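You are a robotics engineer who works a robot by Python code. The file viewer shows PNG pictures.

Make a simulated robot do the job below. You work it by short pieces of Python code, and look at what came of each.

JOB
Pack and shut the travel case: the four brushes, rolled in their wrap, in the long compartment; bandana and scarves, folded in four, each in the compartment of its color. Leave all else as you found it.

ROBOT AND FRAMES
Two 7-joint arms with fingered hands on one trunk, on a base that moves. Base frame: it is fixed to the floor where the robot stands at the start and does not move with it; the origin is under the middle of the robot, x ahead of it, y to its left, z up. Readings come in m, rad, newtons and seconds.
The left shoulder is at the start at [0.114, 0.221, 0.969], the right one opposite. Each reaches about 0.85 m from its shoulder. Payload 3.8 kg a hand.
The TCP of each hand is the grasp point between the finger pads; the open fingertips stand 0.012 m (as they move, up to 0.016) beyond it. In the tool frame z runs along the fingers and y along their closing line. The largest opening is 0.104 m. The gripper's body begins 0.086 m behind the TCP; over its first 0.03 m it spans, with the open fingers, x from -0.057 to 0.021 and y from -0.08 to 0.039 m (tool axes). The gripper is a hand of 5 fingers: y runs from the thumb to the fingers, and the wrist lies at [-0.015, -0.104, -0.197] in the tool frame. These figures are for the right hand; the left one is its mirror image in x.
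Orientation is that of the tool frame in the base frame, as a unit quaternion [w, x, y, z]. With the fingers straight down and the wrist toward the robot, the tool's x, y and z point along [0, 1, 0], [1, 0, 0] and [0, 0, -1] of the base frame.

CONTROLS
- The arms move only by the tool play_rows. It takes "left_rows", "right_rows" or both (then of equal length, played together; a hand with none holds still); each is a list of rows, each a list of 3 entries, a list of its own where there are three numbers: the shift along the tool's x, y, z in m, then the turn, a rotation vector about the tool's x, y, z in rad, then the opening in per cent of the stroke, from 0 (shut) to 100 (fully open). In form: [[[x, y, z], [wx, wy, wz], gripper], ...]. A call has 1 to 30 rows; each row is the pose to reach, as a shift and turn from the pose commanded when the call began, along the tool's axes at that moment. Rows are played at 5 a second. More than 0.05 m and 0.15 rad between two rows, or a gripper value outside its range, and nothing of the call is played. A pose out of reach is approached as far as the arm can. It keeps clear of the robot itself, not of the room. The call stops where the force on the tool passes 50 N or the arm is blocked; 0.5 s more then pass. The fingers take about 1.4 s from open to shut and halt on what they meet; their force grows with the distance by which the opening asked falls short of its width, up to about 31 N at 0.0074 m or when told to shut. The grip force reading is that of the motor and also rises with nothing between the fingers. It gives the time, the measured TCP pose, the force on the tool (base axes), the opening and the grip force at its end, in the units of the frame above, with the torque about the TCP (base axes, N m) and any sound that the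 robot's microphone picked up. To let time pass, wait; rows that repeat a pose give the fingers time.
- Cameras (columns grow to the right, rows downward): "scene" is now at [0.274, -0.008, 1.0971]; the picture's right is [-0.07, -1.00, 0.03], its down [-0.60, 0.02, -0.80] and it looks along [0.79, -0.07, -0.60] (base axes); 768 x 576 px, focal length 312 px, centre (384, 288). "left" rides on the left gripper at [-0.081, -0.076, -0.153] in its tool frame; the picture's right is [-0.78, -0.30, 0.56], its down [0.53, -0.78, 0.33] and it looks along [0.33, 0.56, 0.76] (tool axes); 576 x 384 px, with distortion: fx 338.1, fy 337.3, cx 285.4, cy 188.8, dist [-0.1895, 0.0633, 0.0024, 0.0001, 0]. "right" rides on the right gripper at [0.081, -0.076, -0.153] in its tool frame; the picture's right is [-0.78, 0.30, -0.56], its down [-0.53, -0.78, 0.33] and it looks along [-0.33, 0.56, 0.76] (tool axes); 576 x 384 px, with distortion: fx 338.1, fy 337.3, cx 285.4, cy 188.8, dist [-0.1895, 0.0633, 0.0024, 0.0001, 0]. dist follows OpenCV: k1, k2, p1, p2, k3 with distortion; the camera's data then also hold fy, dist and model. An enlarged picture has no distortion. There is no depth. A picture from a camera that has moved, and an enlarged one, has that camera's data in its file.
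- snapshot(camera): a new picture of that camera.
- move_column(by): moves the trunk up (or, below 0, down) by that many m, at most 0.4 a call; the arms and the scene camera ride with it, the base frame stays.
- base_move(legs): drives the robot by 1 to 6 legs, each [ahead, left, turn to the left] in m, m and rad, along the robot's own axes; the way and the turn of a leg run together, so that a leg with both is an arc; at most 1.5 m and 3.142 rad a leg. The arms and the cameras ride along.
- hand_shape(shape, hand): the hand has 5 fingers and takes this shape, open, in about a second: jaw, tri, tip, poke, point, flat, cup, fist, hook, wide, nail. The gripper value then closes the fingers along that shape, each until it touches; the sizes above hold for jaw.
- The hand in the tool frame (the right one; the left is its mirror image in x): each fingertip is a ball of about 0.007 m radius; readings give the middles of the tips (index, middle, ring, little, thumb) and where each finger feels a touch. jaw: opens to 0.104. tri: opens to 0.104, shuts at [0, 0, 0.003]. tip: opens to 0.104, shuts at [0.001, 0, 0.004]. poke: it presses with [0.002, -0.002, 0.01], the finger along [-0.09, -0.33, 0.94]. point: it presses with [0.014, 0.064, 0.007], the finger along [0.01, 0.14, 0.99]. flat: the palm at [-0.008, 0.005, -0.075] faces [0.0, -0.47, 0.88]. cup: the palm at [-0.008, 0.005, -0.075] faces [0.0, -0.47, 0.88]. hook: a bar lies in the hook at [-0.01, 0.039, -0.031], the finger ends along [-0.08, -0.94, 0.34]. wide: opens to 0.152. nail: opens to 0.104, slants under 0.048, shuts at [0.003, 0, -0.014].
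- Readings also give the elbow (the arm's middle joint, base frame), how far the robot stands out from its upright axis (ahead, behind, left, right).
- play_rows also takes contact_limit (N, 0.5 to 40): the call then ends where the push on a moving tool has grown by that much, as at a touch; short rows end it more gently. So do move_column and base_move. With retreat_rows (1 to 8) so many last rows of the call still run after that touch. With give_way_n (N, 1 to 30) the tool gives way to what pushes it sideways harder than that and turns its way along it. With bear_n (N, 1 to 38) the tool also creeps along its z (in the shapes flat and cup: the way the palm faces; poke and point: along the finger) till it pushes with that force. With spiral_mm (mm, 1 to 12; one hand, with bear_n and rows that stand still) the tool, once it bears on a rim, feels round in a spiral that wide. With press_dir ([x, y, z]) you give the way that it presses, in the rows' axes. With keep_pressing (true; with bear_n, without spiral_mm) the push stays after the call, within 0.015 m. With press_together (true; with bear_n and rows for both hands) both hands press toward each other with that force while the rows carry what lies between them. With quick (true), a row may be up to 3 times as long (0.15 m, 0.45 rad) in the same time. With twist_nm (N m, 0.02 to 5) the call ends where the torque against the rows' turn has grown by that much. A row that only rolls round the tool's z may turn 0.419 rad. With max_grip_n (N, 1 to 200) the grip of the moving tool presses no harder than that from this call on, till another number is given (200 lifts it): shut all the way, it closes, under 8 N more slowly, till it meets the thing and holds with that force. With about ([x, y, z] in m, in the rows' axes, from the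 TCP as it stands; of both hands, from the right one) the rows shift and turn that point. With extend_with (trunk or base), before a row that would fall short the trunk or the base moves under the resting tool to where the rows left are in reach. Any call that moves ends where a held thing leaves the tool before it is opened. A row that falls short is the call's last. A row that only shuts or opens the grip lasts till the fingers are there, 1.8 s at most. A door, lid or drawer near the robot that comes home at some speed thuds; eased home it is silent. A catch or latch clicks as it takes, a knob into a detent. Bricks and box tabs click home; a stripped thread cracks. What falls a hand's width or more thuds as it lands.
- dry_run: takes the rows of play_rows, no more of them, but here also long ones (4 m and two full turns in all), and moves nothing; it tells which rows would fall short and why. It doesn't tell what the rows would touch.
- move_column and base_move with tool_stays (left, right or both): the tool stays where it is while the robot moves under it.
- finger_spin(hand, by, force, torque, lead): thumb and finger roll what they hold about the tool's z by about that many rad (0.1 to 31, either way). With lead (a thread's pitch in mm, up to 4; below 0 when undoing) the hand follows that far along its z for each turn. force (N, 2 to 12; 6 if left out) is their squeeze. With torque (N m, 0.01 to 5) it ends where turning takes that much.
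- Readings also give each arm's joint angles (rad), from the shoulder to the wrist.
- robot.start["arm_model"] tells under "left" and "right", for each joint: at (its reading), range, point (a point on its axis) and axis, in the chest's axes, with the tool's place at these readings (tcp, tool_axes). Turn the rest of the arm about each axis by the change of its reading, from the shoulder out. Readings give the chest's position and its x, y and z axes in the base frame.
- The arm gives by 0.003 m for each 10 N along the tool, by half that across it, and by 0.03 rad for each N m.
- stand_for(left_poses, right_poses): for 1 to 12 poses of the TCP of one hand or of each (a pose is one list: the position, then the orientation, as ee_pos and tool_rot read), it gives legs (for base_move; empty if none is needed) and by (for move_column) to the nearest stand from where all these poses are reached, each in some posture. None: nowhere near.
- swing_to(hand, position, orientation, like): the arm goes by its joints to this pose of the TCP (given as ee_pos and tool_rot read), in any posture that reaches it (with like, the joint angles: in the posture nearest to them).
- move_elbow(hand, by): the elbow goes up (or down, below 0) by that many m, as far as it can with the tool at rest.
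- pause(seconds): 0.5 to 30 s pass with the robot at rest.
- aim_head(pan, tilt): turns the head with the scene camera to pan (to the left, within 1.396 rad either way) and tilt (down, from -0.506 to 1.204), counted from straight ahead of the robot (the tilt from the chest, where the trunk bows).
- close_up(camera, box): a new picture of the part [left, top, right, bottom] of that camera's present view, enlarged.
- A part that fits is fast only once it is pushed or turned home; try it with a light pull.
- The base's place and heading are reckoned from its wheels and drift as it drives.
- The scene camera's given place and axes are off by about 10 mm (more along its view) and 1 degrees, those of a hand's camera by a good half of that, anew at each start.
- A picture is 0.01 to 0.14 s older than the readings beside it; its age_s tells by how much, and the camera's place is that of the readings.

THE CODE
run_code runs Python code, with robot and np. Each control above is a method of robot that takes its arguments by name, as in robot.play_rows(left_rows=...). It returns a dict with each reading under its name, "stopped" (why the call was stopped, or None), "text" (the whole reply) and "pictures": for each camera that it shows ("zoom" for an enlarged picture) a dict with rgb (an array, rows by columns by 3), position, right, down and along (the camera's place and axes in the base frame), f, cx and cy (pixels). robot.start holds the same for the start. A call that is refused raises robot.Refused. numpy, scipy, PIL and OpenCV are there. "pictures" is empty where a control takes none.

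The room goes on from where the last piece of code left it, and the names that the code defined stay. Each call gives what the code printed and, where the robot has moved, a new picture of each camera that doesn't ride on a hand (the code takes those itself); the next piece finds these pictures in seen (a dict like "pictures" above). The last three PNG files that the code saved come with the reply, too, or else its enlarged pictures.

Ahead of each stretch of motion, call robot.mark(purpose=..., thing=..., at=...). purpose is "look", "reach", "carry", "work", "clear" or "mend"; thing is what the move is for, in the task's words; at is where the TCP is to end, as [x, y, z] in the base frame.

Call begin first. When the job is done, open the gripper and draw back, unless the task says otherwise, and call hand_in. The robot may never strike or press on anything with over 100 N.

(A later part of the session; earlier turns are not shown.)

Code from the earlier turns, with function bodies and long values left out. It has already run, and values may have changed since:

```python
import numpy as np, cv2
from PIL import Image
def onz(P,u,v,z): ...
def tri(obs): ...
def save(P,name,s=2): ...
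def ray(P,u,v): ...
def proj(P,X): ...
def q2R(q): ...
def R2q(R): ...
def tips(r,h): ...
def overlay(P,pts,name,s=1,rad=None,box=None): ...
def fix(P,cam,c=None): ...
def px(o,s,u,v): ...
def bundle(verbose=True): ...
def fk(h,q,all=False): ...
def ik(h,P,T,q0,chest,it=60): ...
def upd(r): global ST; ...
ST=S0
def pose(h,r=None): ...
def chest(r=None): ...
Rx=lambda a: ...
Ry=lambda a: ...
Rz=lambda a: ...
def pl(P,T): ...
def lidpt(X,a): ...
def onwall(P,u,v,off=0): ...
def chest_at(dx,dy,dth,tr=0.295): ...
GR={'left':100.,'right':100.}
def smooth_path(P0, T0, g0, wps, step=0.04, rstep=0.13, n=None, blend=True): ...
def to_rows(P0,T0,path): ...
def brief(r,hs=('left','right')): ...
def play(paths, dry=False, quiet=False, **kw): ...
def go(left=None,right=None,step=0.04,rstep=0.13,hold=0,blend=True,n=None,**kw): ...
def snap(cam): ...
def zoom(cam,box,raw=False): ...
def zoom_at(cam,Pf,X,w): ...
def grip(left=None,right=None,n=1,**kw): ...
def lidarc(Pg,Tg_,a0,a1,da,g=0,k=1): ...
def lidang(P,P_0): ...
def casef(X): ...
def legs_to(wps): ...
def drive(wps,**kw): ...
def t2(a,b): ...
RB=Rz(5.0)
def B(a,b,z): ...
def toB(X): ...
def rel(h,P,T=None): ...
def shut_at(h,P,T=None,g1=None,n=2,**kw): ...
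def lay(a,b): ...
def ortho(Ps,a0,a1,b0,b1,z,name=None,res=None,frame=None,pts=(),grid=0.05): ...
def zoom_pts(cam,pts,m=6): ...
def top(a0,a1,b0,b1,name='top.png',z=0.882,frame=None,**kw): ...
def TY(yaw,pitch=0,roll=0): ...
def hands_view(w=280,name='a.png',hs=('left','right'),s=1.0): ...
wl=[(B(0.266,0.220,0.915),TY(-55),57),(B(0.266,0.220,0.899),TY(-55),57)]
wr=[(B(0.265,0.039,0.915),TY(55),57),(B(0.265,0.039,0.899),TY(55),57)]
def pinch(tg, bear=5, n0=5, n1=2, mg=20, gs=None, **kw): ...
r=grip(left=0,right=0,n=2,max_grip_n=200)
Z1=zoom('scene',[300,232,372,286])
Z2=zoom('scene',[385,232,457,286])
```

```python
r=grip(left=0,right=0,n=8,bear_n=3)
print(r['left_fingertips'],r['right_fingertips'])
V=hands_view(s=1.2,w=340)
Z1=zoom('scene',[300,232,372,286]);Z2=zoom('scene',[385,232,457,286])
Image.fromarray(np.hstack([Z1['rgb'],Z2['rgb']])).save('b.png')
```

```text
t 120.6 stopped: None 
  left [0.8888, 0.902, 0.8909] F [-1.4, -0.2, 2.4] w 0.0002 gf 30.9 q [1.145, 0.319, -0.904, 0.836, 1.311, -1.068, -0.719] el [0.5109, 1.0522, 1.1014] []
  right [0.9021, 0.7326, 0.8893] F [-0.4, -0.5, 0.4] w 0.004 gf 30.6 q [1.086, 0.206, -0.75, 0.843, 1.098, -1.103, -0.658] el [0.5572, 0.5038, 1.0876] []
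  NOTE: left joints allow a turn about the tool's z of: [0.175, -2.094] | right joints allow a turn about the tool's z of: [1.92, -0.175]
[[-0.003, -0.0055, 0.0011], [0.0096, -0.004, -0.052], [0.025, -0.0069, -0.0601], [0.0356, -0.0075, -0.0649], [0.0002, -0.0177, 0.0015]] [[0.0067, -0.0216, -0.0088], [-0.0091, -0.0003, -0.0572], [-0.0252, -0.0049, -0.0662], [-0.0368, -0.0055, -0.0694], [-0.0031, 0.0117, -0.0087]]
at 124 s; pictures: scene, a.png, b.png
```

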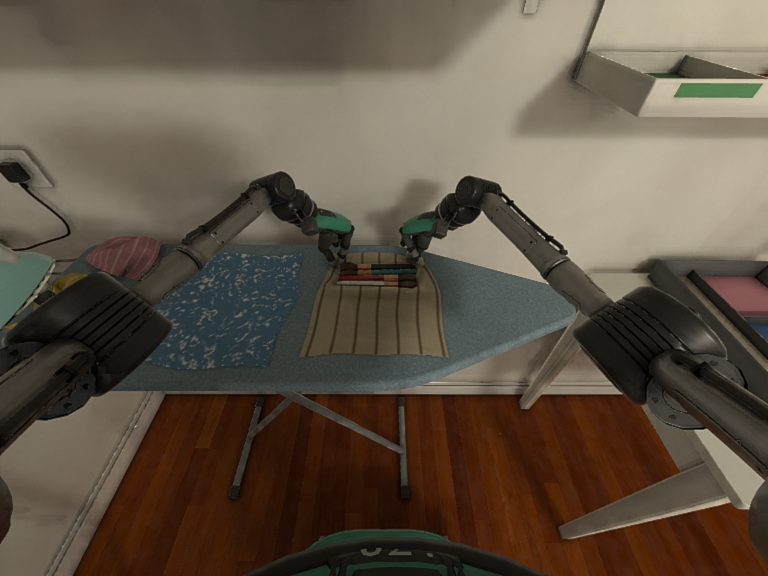

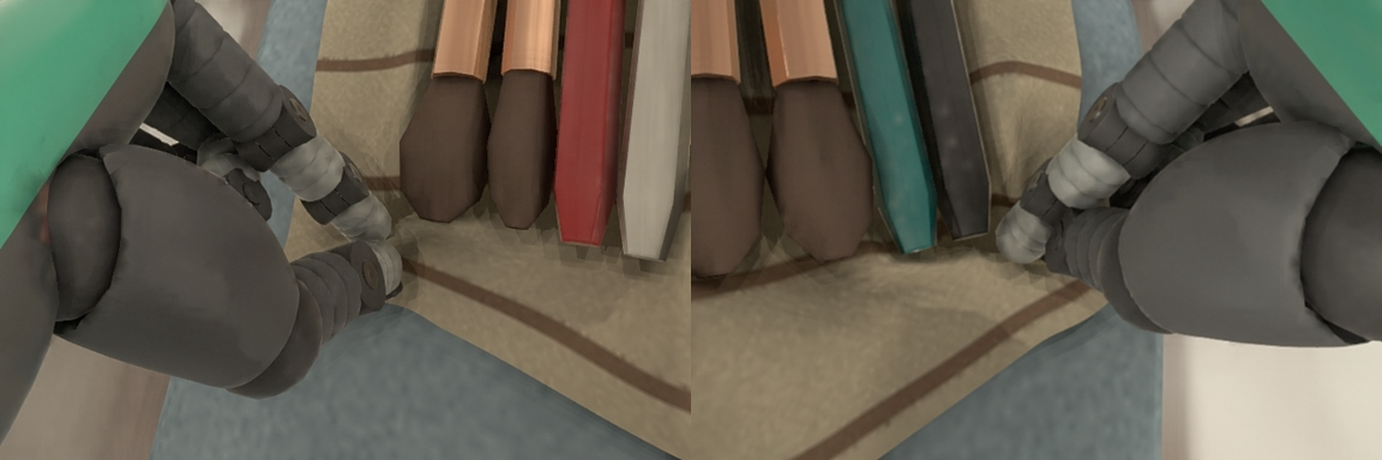

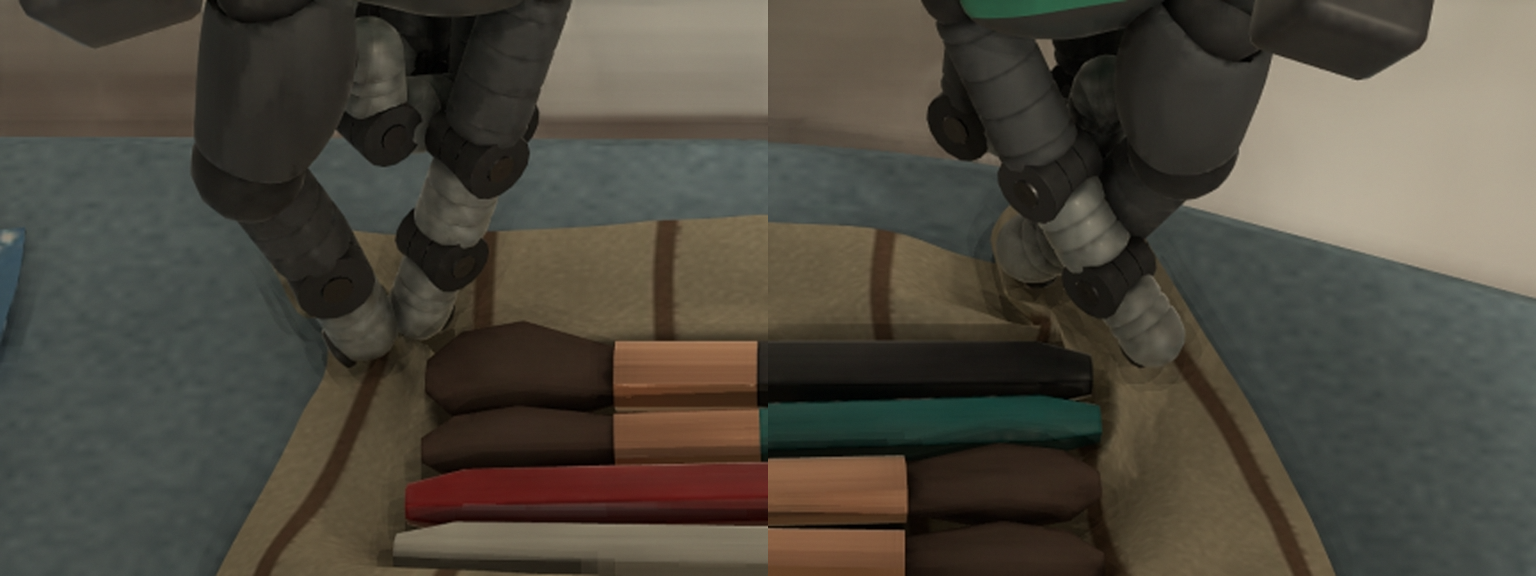

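```python
Pl,Tl=pose('left');Pr,Tr=pose('right')
r=go(left=[(Pl+[0,0,0.032],Tl,0)],right=[(Pr+[0,0,0.032],Tr,0)],step=0.008)
print(r['left_fingertips'],r['right_fingertips'])
V=hands_view(s=1.2,w=400)
Z=zoom('scene',[280,210,480,360]);save(Z,'b.png',1.3)
```

```text
t 128.7 stopped: None 
  left [0.889, 0.9022, 0.9218] F [-0.4, -0.1, -1.1] w 0.0002 gf 31.3 q [1.173, 0.346, -0.894, 0.901, 1.302, -1.117, -0.667] el [0.5099, 1.0602, 1.1084] []
  right [0.9006, 0.7319, 0.9195] F [0.4, 0.2, -0.3] w 0.0 gf 31.1 q [1.108, 0.23, -0.742, 0.916, 1.091, -1.164, -0.604] el [0.5625, 0.4962, 1.0931] []
  NOTE: left joints allow a turn about the tool's z of: [0.349, -2.094] | right joints allow a turn about the tool's z of: [2.094, -0.349]
[[-0.0035, -0.0039, 0.0012], [0.0093, -0.0031, -0.0582], [0.0253, -0.0046, -0.0658], [0.0378, -0.0053, -0.0699], [-0.0002, -0.0172, 0.0013]] [[0.0056, -0.0182, -0.0062], [-0.0092, 0.0001, -0.0504], [-0.0246, -0.0062, -0.0613], [-0.037, -0.0068, -0.067], [-0.007, 0.0109, -0.0041]]
at 132 s; pictures: scene, a.png, b.png
```

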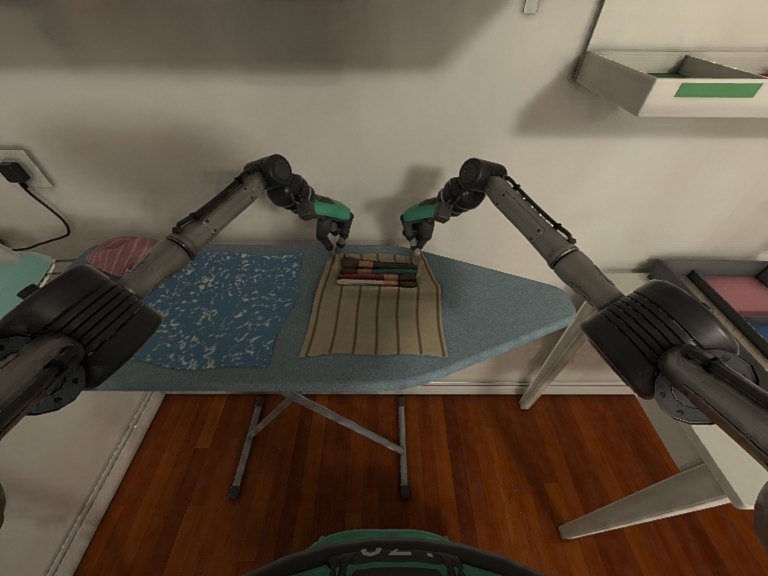

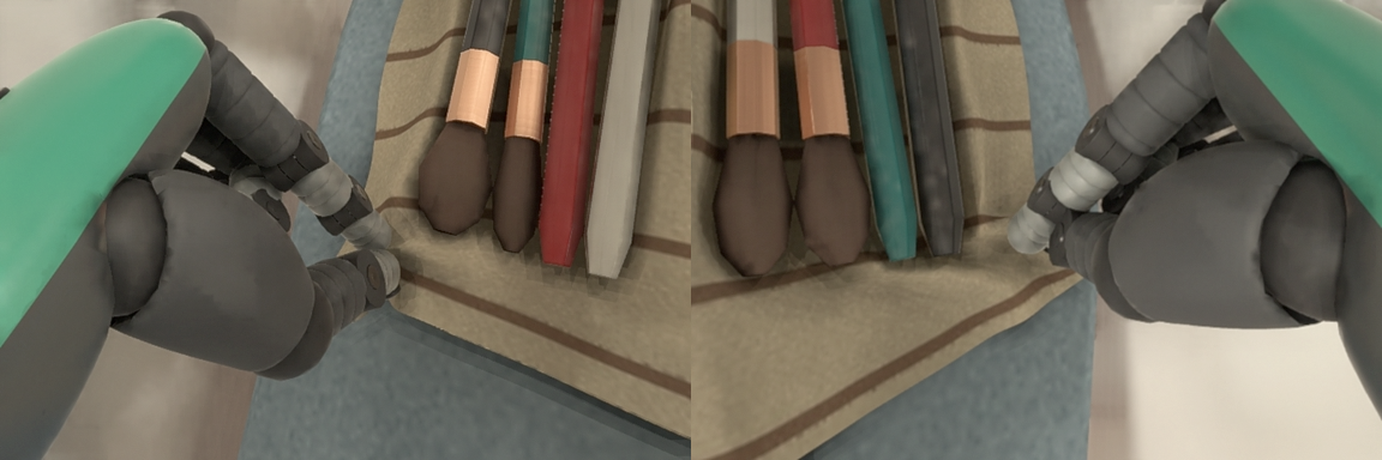

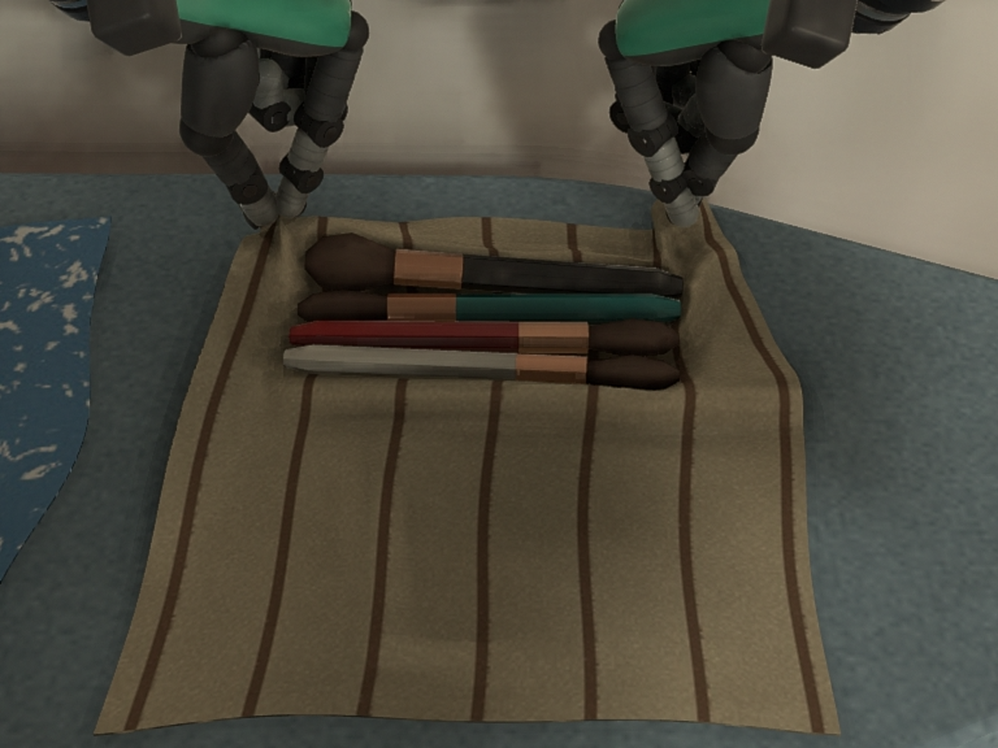

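```python
def gam(im,g=0.7): return np.clip(255*(np.array(im)/255.)**g,0,255).astype(np.uint8)
Z1=zoom('scene',[305,232,369,280]);Z2=zoom('scene',[385,232,449,280])
Image.fromarray(gam(np.hstack([Z1['rgb'],Z2['rgb']]))).save('b.png')
V=hands_view(s=1.3,w=190)
print([toB(t) for t in tips(ST,'left')[[0,4]]],[toB(t) for t in tips(ST,'right')[[0,4]]])
```

```text
[array([0.2604, 0.215 , 0.9206]), array([0.2555, 0.2278, 0.9204])] [array([0.2472, 0.0314, 0.9257]), array([0.2742, 0.048 , 0.9236])]
at 138 s; pictures: b.png, a.png
```

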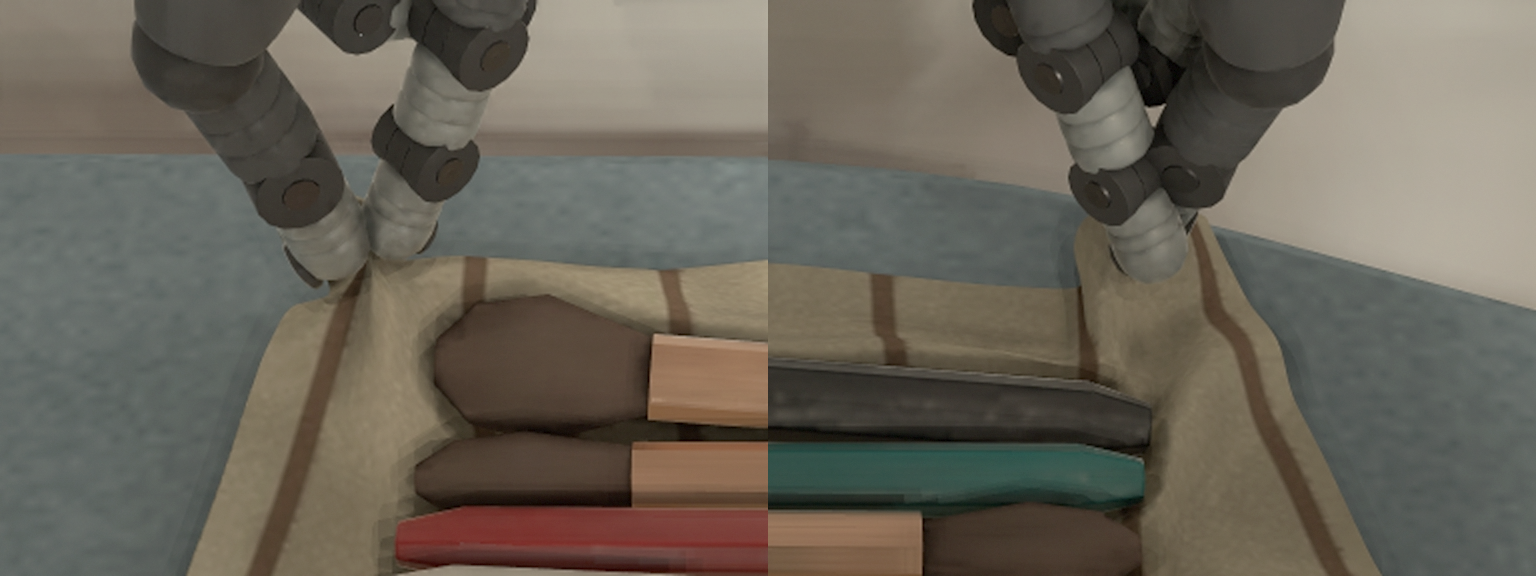

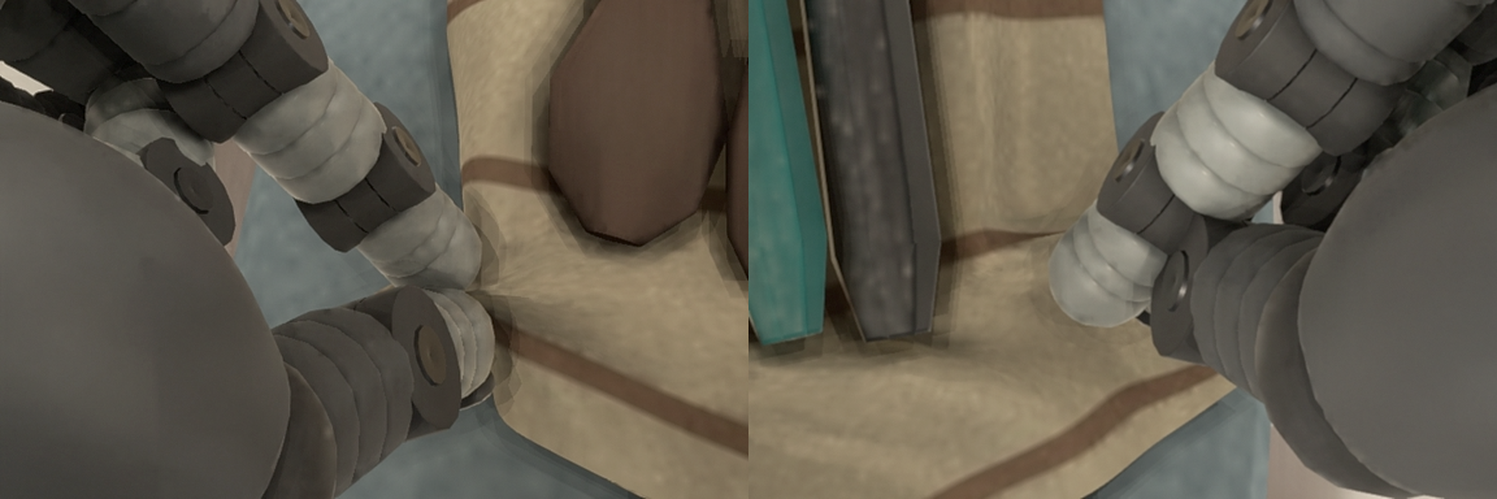

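```python
robot.mark(purpose='mend',thing='wrap (pinch the pleat at its far edge)',at=list(B(0.28,0.04,0.895)))
r=upd(robot.hand_shape(shape='tri',hand='right'));GR['right']=100.
print(r['right_fingertips'],r['right_gripper_width'])
Z2=zoom('scene',[375,222,465,290]);Image.fromarray(gam(Z2['rgb'])).save('b.png')
V=hands_view(s=1.6,w=300,hs=('right',))
```

```text
[[0.0077, 0.0565, 0.0046], [-0.0096, 0.0515, 0.0044], [-0.0248, -0.0076, -0.0555], [-0.0361, -0.0081, -0.0624], [0.0001, -0.0545, 0.0027]] 0.0954
at 141 s; pictures: scene, b.png, a.png
```

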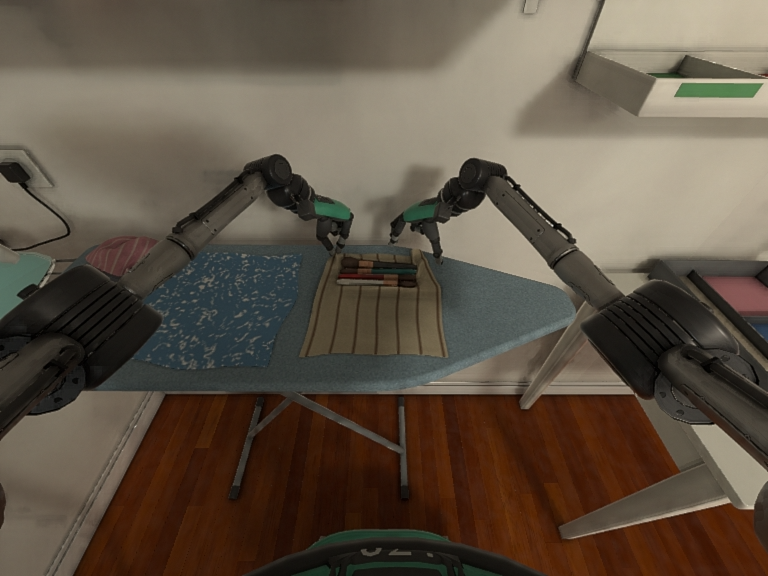

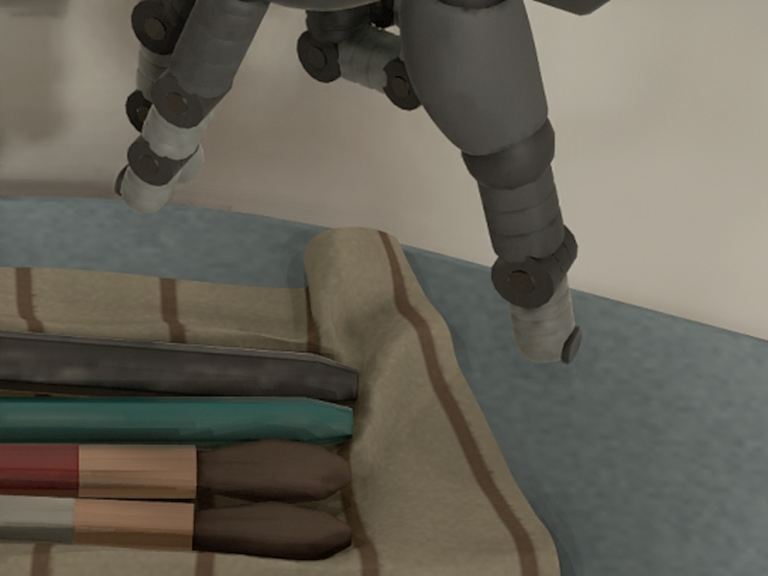

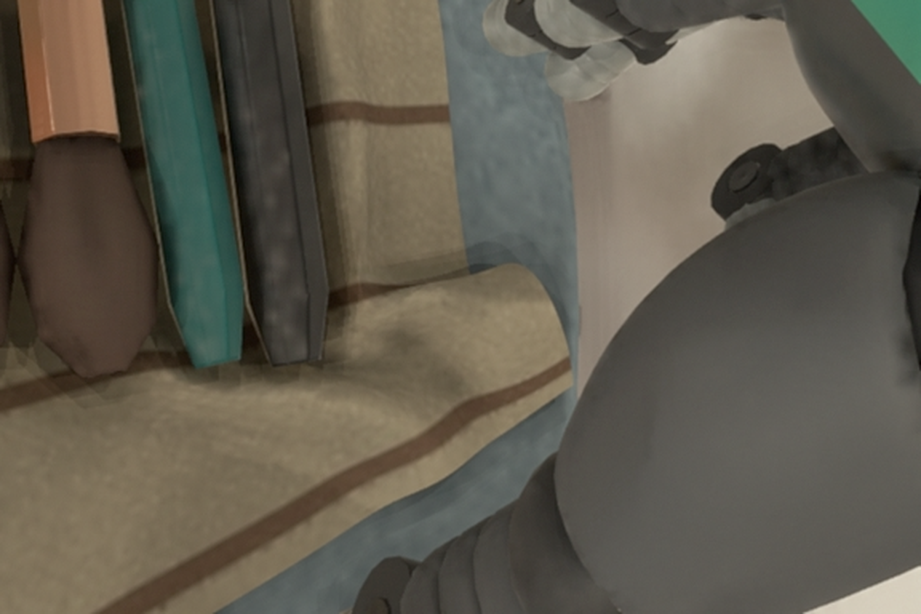

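```python
def T2(Pa,a,Pb,b,sa=1,sb=1):
    X,e=tri([(Pa,a[0]/sa,a[1]/sa),(Pb,b[0]/sb,b[1]/sb)]);return toB(X),e
for a,b in[((398,240),(575,385)),((383,233),(567,362)),((325,230),(522,268)),((167,280),(448,112)),((420,322),(462,410)),((357,385),(300,362))]:
    print(T2(Z2,a,V['right'],b,1,1.6))
for yaw,pit in((55,0),(70,0),(80,10),(90,15),(90,0)):
    print(yaw,pit,end=' ');go(right=[(B(0.278,0.035,0.90),TY(yaw,pit),45)],dry=True)
```

```text
(array([0.3209, 0.0205, 0.8729]), [array([-2.3, -1. ]), array([-0.3,  2. ])])
(array([0.3116, 0.0264, 0.8829]), [array([-2.2, -1.1]), array([-0.4,  1.9])])
(array([0.2875, 0.0462, 0.9037]), [array([-3.5, -2.9]), array([-1.7,  3.5])])
(array([0.2967, 0.0883, 0.878 ]), [array([-2.4, -3. ]), array([-1.7,  2.3])])
(array([0.2886, 0.0189, 0.8702]), [array([-10.8,  -3.4]), array([-1. ,  9.4])])
(array([0.2476, 0.0379, 0.8819]), [array([-1.9, -0.7]), array([-0.3,  1.8])])
55 0 every row is in reach
right fingertips at the last pose, as now bent (base frame): [[0.939, 0.781, 0.898], [0.955, 0.772, 0.897], [0.937, 0.707, 0.957], [0.946, 0.701, 0.963], [0.889, 0.675, 0.899]]
70 0 every row is in reach
right fingertips at the last pose, as now bent (base frame): [[0.924, 0.784, 0.898], [0.942, 0.78, 0.897], [0.941, 0.713, 0.957], [0.951, 0.709, 0.963], [0.903, 0.669, 0.899]]
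80 10 every row is in reach
right fingertips at the last pose, as now bent (base frame): [[0.915, 0.784, 0.898], [0.933, 0.784, 0.9], [0.933, 0.716, 0.96], [0.942, 0.714, 0.968], [0.914, 0.667, 0.897]]
90 15 every row is in reach
right fingertips at the last pose, as now bent (base frame): [[0.905, 0.783, 0.896], [0.923, 0.785, 0.899], [0.929, 0.72, 0.962], [0.938, 0.719, 0.97], [0.924, 0.667, 0.899]]
90 0 right hand would fall short: row 4, 5, 6 (row 4: the arm is stretched; short by 0.005 m and 0.105 rad; the last pose is in reach with the trunk moved by -0.1 m; with extend_with the robot looks for a place from which the rows are in reach)
right fingertips at the last pose, as now bent (base frame): [[0.904, 0.783, 0.898], [0.922, 0.785, 0.897], [0.944, 0.721, 0.957], [0.955, 0.721, 0.963], [0.924, 0.667, 0.899]]
at 141 s; pictures: scene
```

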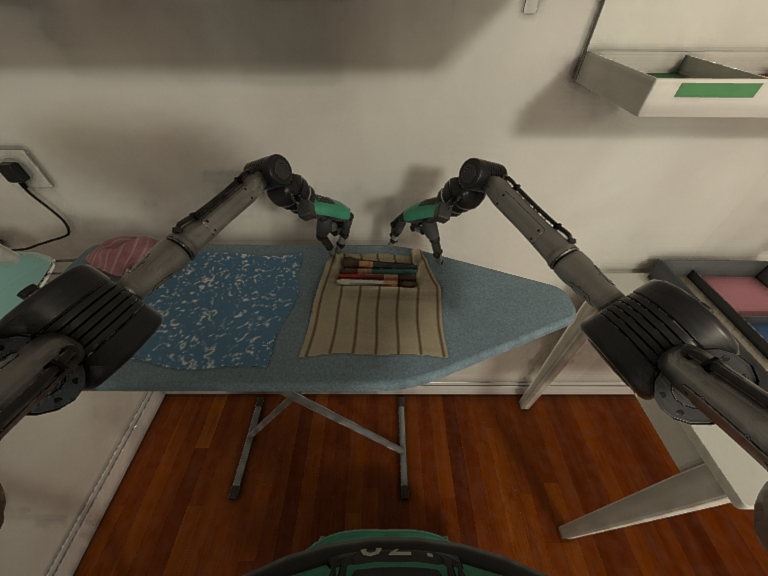

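```python
r=go(right=[(B(0.283,0.038,0.922),TY(75,5),42),(B(0.283,0.038,0.8945),TY(75,5),42)],step=0.01,rstep=0.08,hold=2)
V=hands_view(s=1.2,w=260,hs=('right',),name='c.png')
r=grip(right=0,n=2,max_grip_n=15)
print(r['right_fingertips'])
Z2=zoom('scene',[375,222,465,290]);Image.fromarray(gam(Z2['rgb'])).save('b.png')
V=hands_view(s=1.2,w=260,hs=('right',))
```

```text
t 143.6 stopped: None 
  right [0.9197, 0.7295, 0.8948] F [0.2, 0.0, 0.0] w 0.0421 gf 0.1 q [1.34, -0.017, -0.557, 0.206, 1.161, -1.169, -1.384] el [0.5841, 0.5679, 1.1562] []
  NOTE: right joints allow a turn about the tool's z of: [0.0, 0.0]
t 146.6 stopped: None 
  right [0.9197, 0.7298, 0.8944] F [0.6, 0.1, 0.6] w 0.0 gf 0.0 q [1.34, -0.019, -0.557, 0.204, 1.161, -1.168, -1.384] el [0.5841, 0.5679, 1.1562] []
  NOTE: right joints allow a turn about the tool's z of: [0.0, 0.0]
[[0.0088, 0.0052, 0.0047], [-0.0085, 0.0056, 0.0053], [-0.025, -0.0063, -0.0545], [-0.037, -0.0076, -0.0618], [-0.0006, -0.0068, 0.0036]]
at 148 s; pictures: scene, c.png, b.png, a.png
```

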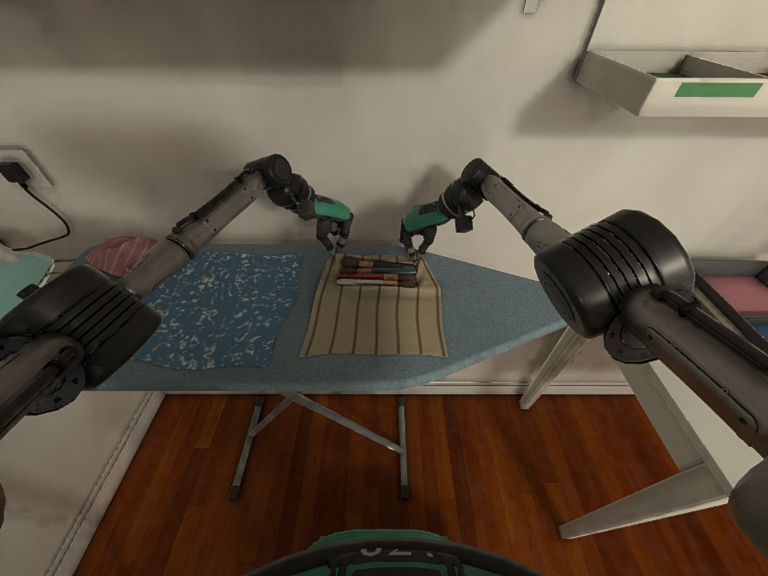

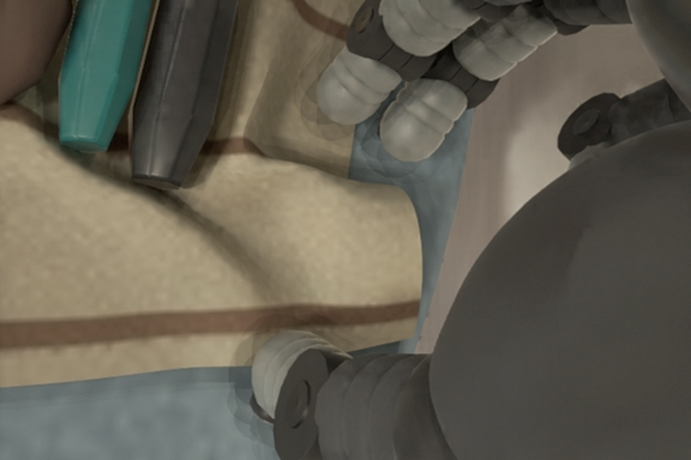

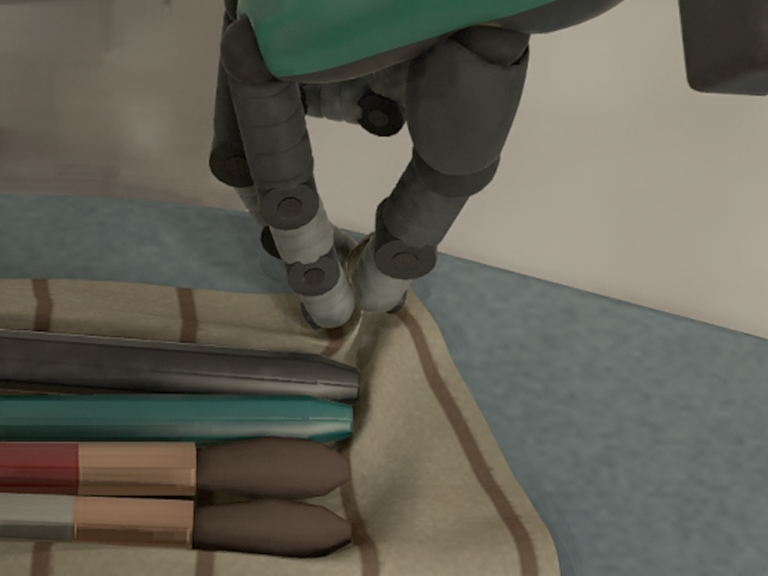

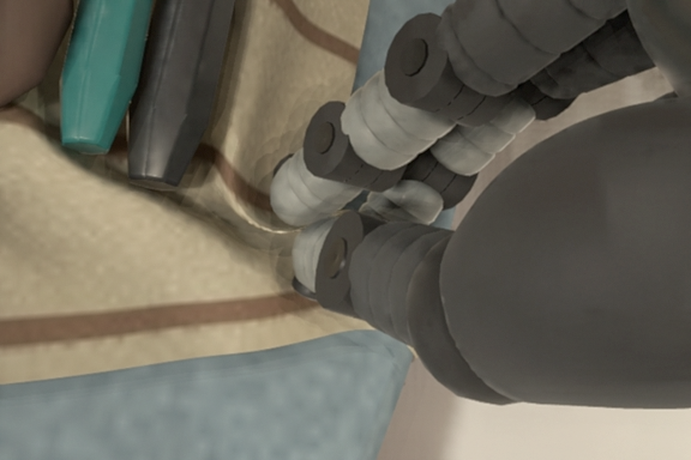

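```python
robot.mark(purpose='mend',thing='wrap (take its far left corner nearer the edge)',at=list(B(0.283,0.215,0.895)))
Pl,Tl=pose('left')
r=go(left=[(Pl+RB@[0.002,-0.004,-0.022],Tl,0)],step=0.01)
r=grip(left=25)
r=go(left=[(Pl+RB@[0.01,-0.002,0.008],TY(-60,5),35)],step=0.012)
r=upd(robot.hand_shape(shape='tri',hand='left'));GR['left']=100.
Z1=zoom('scene',[295,222,385,290]);Image.fromarray(gam(Z1['rgb'])).save('b.png')
V=hands_view(s=1.6,w=300,hs=('left',))
```

```text
t 150.1 stopped: None 
  left [0.8897, 0.8989, 0.9006] F [-0.8, 0.4, 0.3] w 0.0003 gf 31.4 q [1.157, 0.312, -0.894, 0.843, 1.299, -1.084, -0.703] el [0.5129, 1.0502, 1.1066] []
  NOTE: left joints allow a turn about the tool's z of: [0.175, -2.094]
t 151.5 stopped: None 
  left [0.89, 0.8988, 0.9002] F [-0.5, 1.1, -0.6] w 0.0266 gf 0.1 q [1.157, 0.311, -0.894, 0.841, 1.299, -1.084, -0.705] el [0.5129, 1.0502, 1.1066] []
  NOTE: left joints allow a turn about the tool's z of: [0.175, -2.094]
t 152.7 stopped: None 
  left [0.9013, 0.9015, 0.9287] F [0.1, 0.2, 0.3] w 0.0376 gf 0.0 q [1.182, 0.326, -0.871, 0.871, 1.314, -1.098, -0.803] el [0.5158, 1.0594, 1.1123] []
  NOTE: left joints allow a turn about the tool's z of: [0.349, -2.269]
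at 156 s; pictures: scene, b.png, a.png
```

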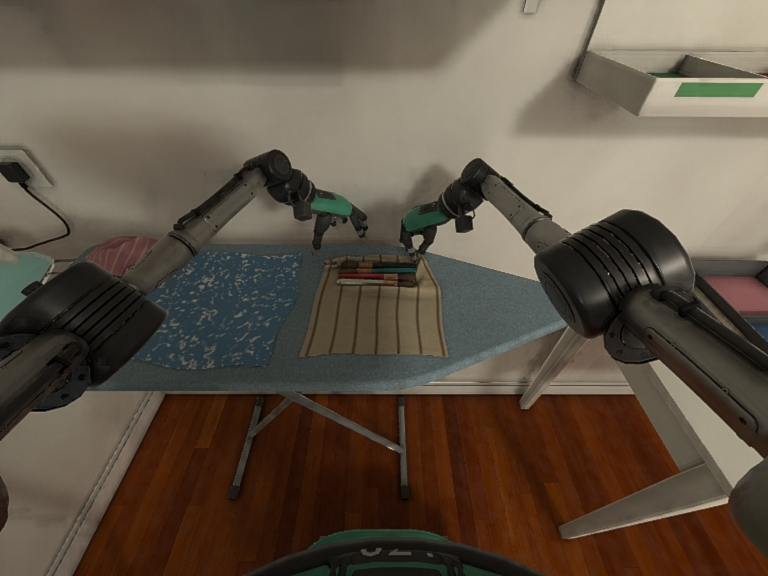

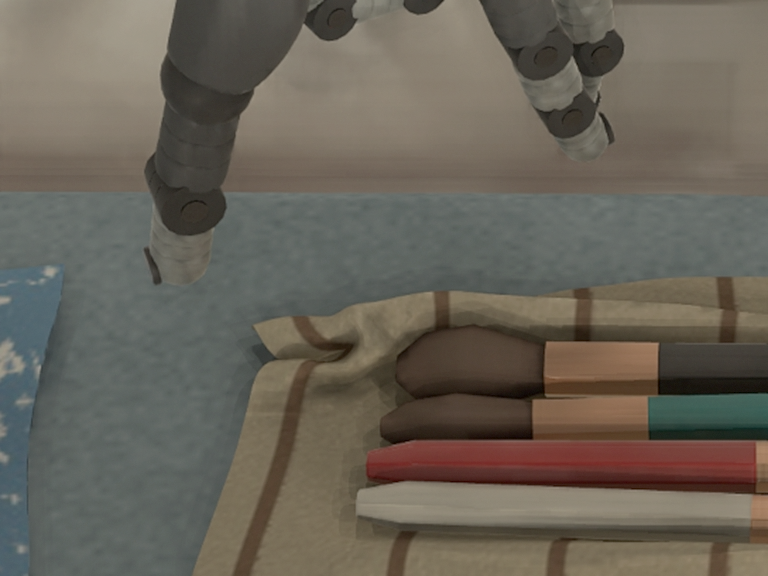

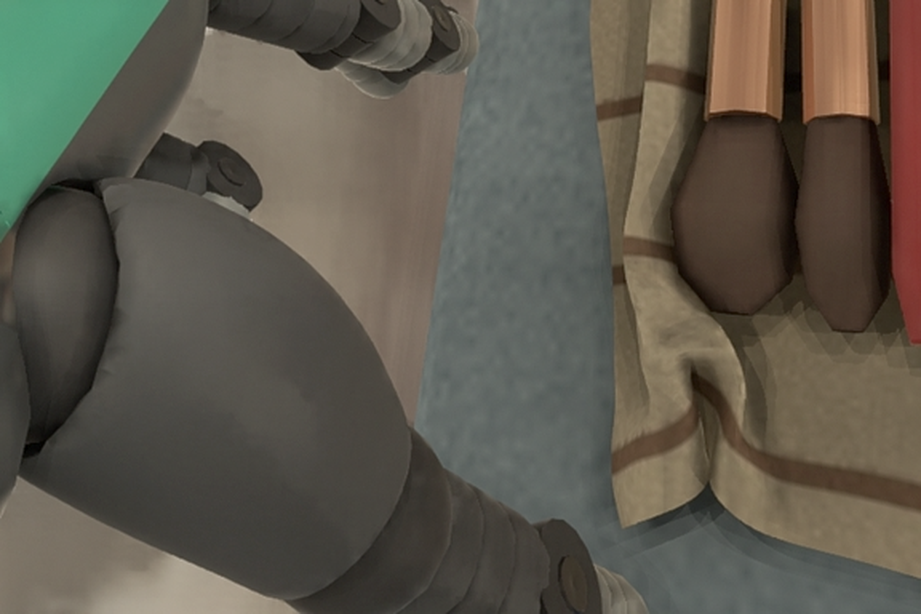

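```python
for a,b in[((253,326),(623,527)),((299,316),(612,466)),((441,293),(626,243)),((352,346),(697,373)),((397,368),(745,313))]:
    print(T2(Z1,a,V['left'],b,1,1.6))
for b in [(623,527),(612,270),(597,112),(590,10)]: print(toB(onz(V['left'],b[0]/1.6,b[1]/1.6,.882)))
_=ortho(V['left_full'],0.18,0.34,0.14,0.30,0.886,'top.png',res=0.0002,grid=0.02)
```

```text
(array([0.2676, 0.2507, 0.8825]), [array([-0.5,  0.1]), array([-0.1, -0.5])])
(array([0.272 , 0.2393, 0.8821]), [array([-2.5,  1. ]), array([-0.7, -2.3])])
(array([0.2623, 0.1971, 0.8994]), [array([ 0.3, -0.3]), array([0.2, 0.3])])
(array([0.2484, 0.2203, 0.8923]), [array([-0.2,  0.1]), array([-0.1, -0.2])])
(array([0.24  , 0.208 , 0.8918]), [array([-2. ,  1.3]), array([-1. , -1.9])])
[0.2678 0.2509 0.882 ]
[0.2764 0.1995 0.882 ]
[0.2851 0.1615 0.882 ]
[0.2906 0.1336 0.882 ]
at 156 s; pictures: top.png
```

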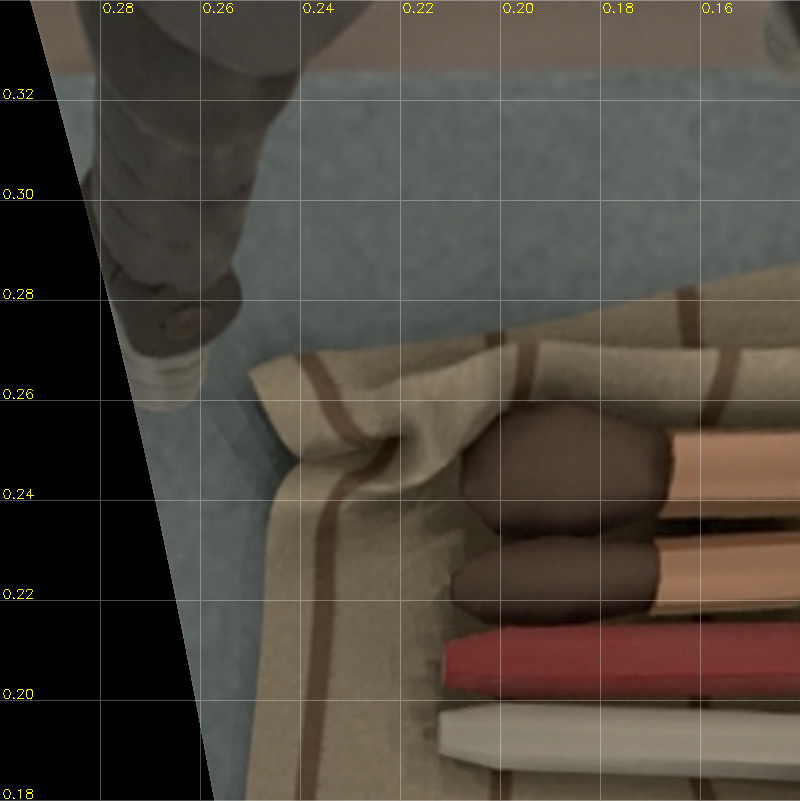

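```python
r=go(left=[(B(0.272,0.225,0.925),TY(-65,3),34),(B(0.272,0.225,0.8955),TY(-65,3),34)],step=0.006,hold=2)
print([toB(t) for t in tips(ST,'left')[[0,1,4]]],r['left_gripper_width'])
V=hands_view(s=1.2,w=260,hs=('left',),name='c.png')
r=pinch({'left':None},bear=2.5,n0=3,n1=5,mg=15)
print(r['left_fingertips'])
Z1=zoom('scene',[295,222,385,290]);Image.fromarray(gam(Z1['rgb'])).save('b.png')
V=hands_view(s=1.2,w=260,hs=('left',))
```

```text
t 159.8 stopped: None 
  left [0.8937, 0.9145, 0.895] F [0.3, 0.3, -0.7] w 0.0336 gf 0.1 q [1.171, 0.29, -0.846, 0.735, 1.368, -1.127, -0.995] el [0.5149, 1.048, 1.1094] []
  NOTE: left joints allow a turn about the tool's z of: [0.175, -2.269]
[array([0.275 , 0.1997, 0.8906]), array([0.2896, 0.2078, 0.8917]), array([0.2597, 0.2486, 0.892 ])] 0.0336
t 162.8 stopped: None 
  left [0.8942, 0.9131, 0.8925] F [0.5, -0.3, 2.7] w 0.0 gf 14.9 q [1.171, 0.279, -0.846, 0.714, 1.368, -1.121, -1.009] el [0.5175, 1.0418, 1.1084] [('left_touch', [None, None, None, None, [-0.0023, -0.0129, 0.0136]])]
  NOTE: left joints allow a turn about the tool's z of: [0.175, -2.269]
[[-0.011, 0.0014, 0.0042], [0.0083, 0.0032, 0.0045], [0.0244, -0.0071, -0.0608], [0.0356, -0.0067, -0.0668], [0.0016, -0.0074, 0.0043]]
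at 163 s; pictures: scene, c.png, b.png, a.png
```

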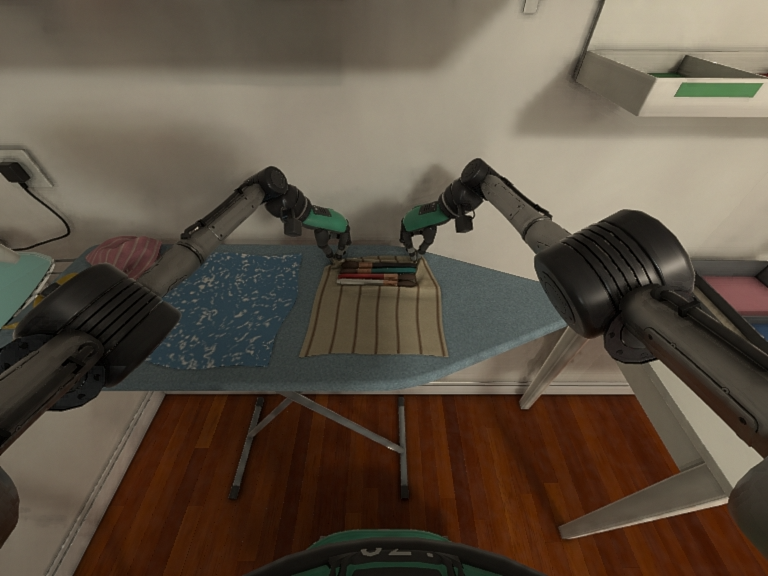

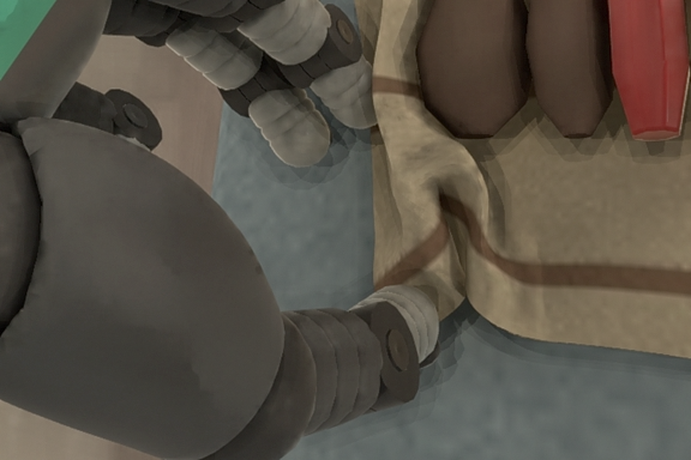

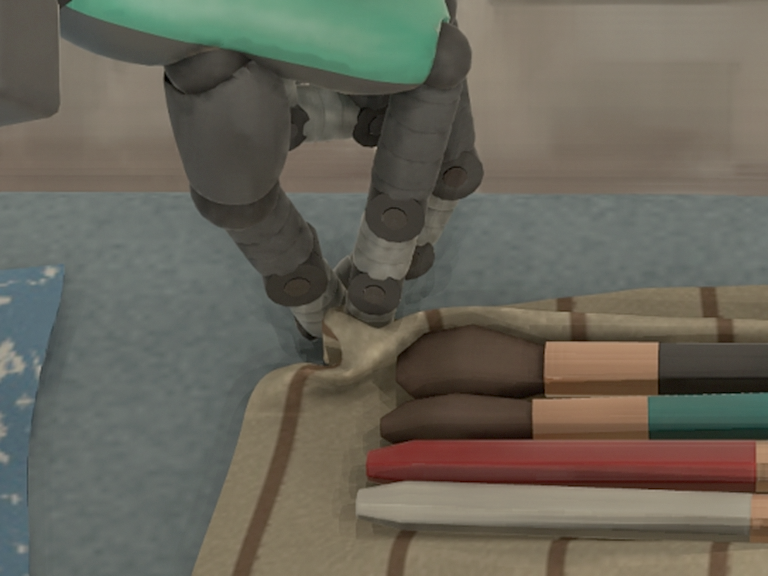

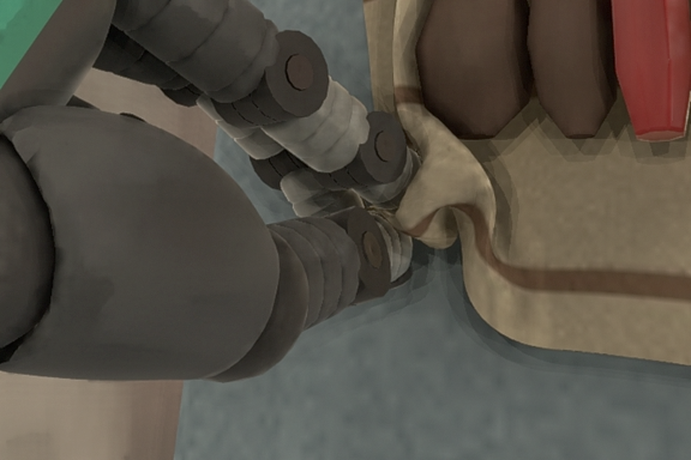

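```python
robot.mark(purpose='work',thing='wrap (fold its edge over the brushes)',at=list(B(0.16,0.03,0.90)))
r=go(left=[(B(0.277,0.232,0.912),TY(-65,3),0),(B(0.270,0.234,0.928),TY(-65,3),0)],right=[(B(0.279,0.032,0.912),TY(70,5),0),(B(0.270,0.028,0.928),TY(65,3),0)],step=0.007)
V=hands_view(s=1.2,w=400)
Z=zoom('scene',[290,215,470,350]);Image.fromarray(gam(Z['rgb'])).resize((1075,806),Image.LANCZOS).save('b.png')
```

```text
t 164.9 stopped: None 
  left [0.8924, 0.9209, 0.9276] F [0.1, -6.6, -0.3] w 0.0 gf 15.1 q [1.203, 0.319, -0.833, 0.782, 1.374, -1.194, -0.96] el [0.5155, 1.0565, 1.1183] []
  right [0.9125, 0.7203, 0.9289] F [-1.5, 6.7, 0.3] w 0.0 gf 15.3 q [1.134, 0.166, -0.586, 0.78, 1.084, -1.237, -0.916] el [0.5675, 0.5143, 1.1003] []
  NOTE: left joints allow a turn about the tool's z of: [0.175, -2.443] | right joints allow a turn about the tool's z of: [2.269, -0.175]
at 165 s; pictures: scene, a.png, b.png
```

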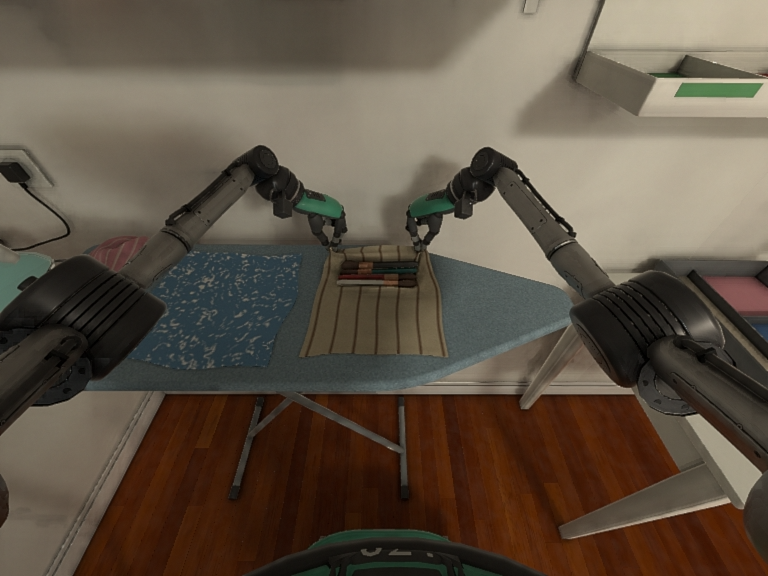

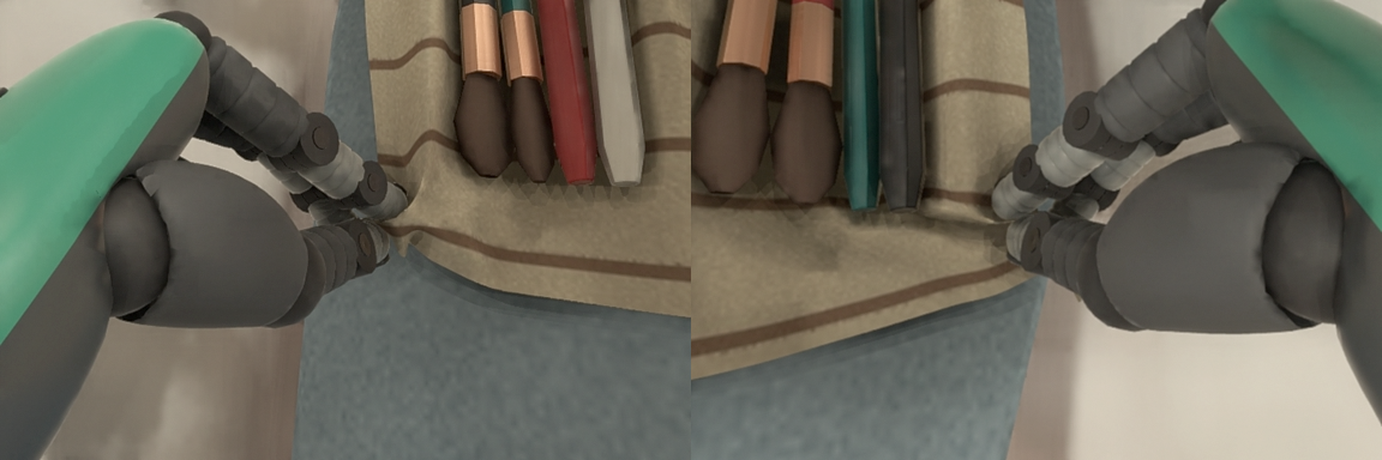

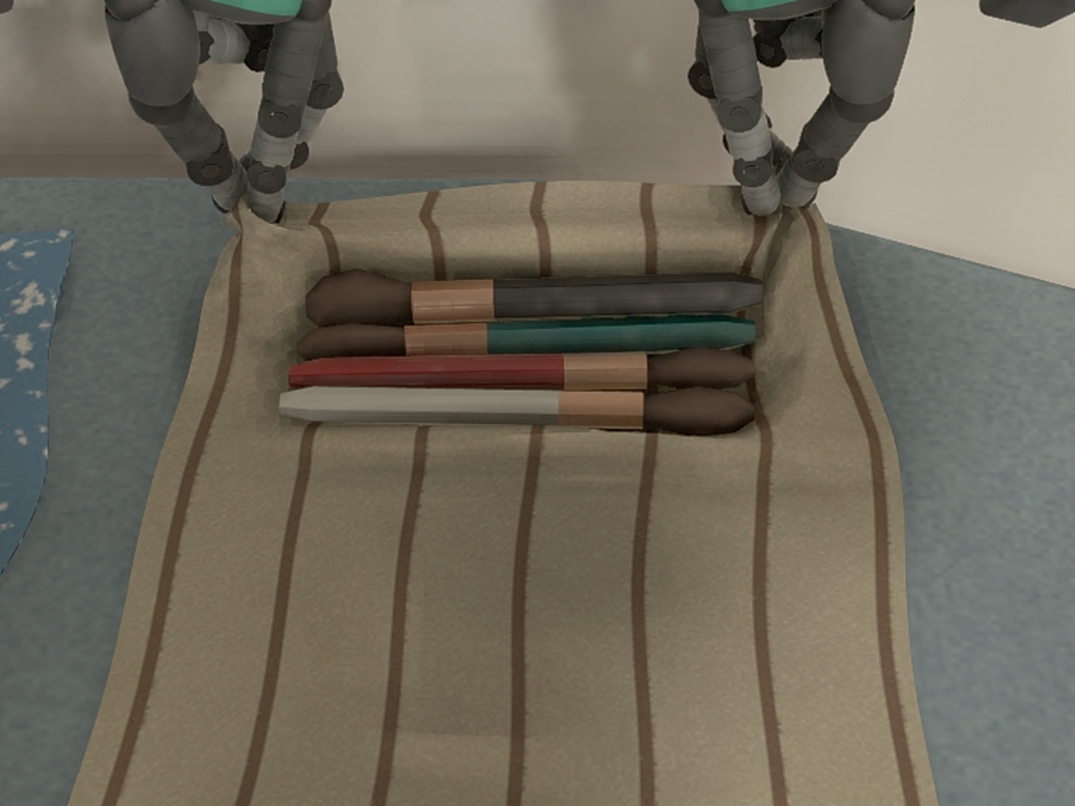

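```python
def both(wps,bl,br,yl=-60,yr=60,pit=3,g=0,**kw):
    return go(left=[(B(a,bl,z),TY(yl,pit),g) for a,z in wps],right=[(B(a,br,z),TY(yr,pit),g) for a,z in wps],**kw)
r=both([(0.255,0.935),(0.225,0.938),(0.185,0.932)],0.2285,0.0285,step=0.01)
V=hands_view(s=1.2,w=400)
def sv(box,name='b.png',s=1.4):
    Z=zoom('scene',box);im=Image.fromarray(gam(Z['rgb']));im.resize((int(im.width*s),int(im.height*s)),Image.LANCZOS).save(name);return Z
Z=sv([280,225,470,367])
```

```text
t 167.7 stopped: None 
  left [0.8065, 0.9086, 0.9298] F [0.9, -6.2, 0.4] w 0.0 gf 15.1 q [0.955, 0.618, -0.826, 1.463, 1.265, -1.159, -0.525] el [0.4504, 1.1305, 1.0802] []
  right [0.8251, 0.7095, 0.9322] F [-0.6, 6.6, 0.0] w 0.0 gf 15.4 q [0.819, 0.394, -0.579, 1.475, 0.993, -1.318, -0.52] el [0.5147, 0.4421, 1.0363] []
  NOTE: left joints allow a turn about the tool's z of: [1.222, -2.269] | right joints allow a turn about the tool's z of: [2.618, -1.222]
at 168 s; pictures: scene, a.png, b.png
```

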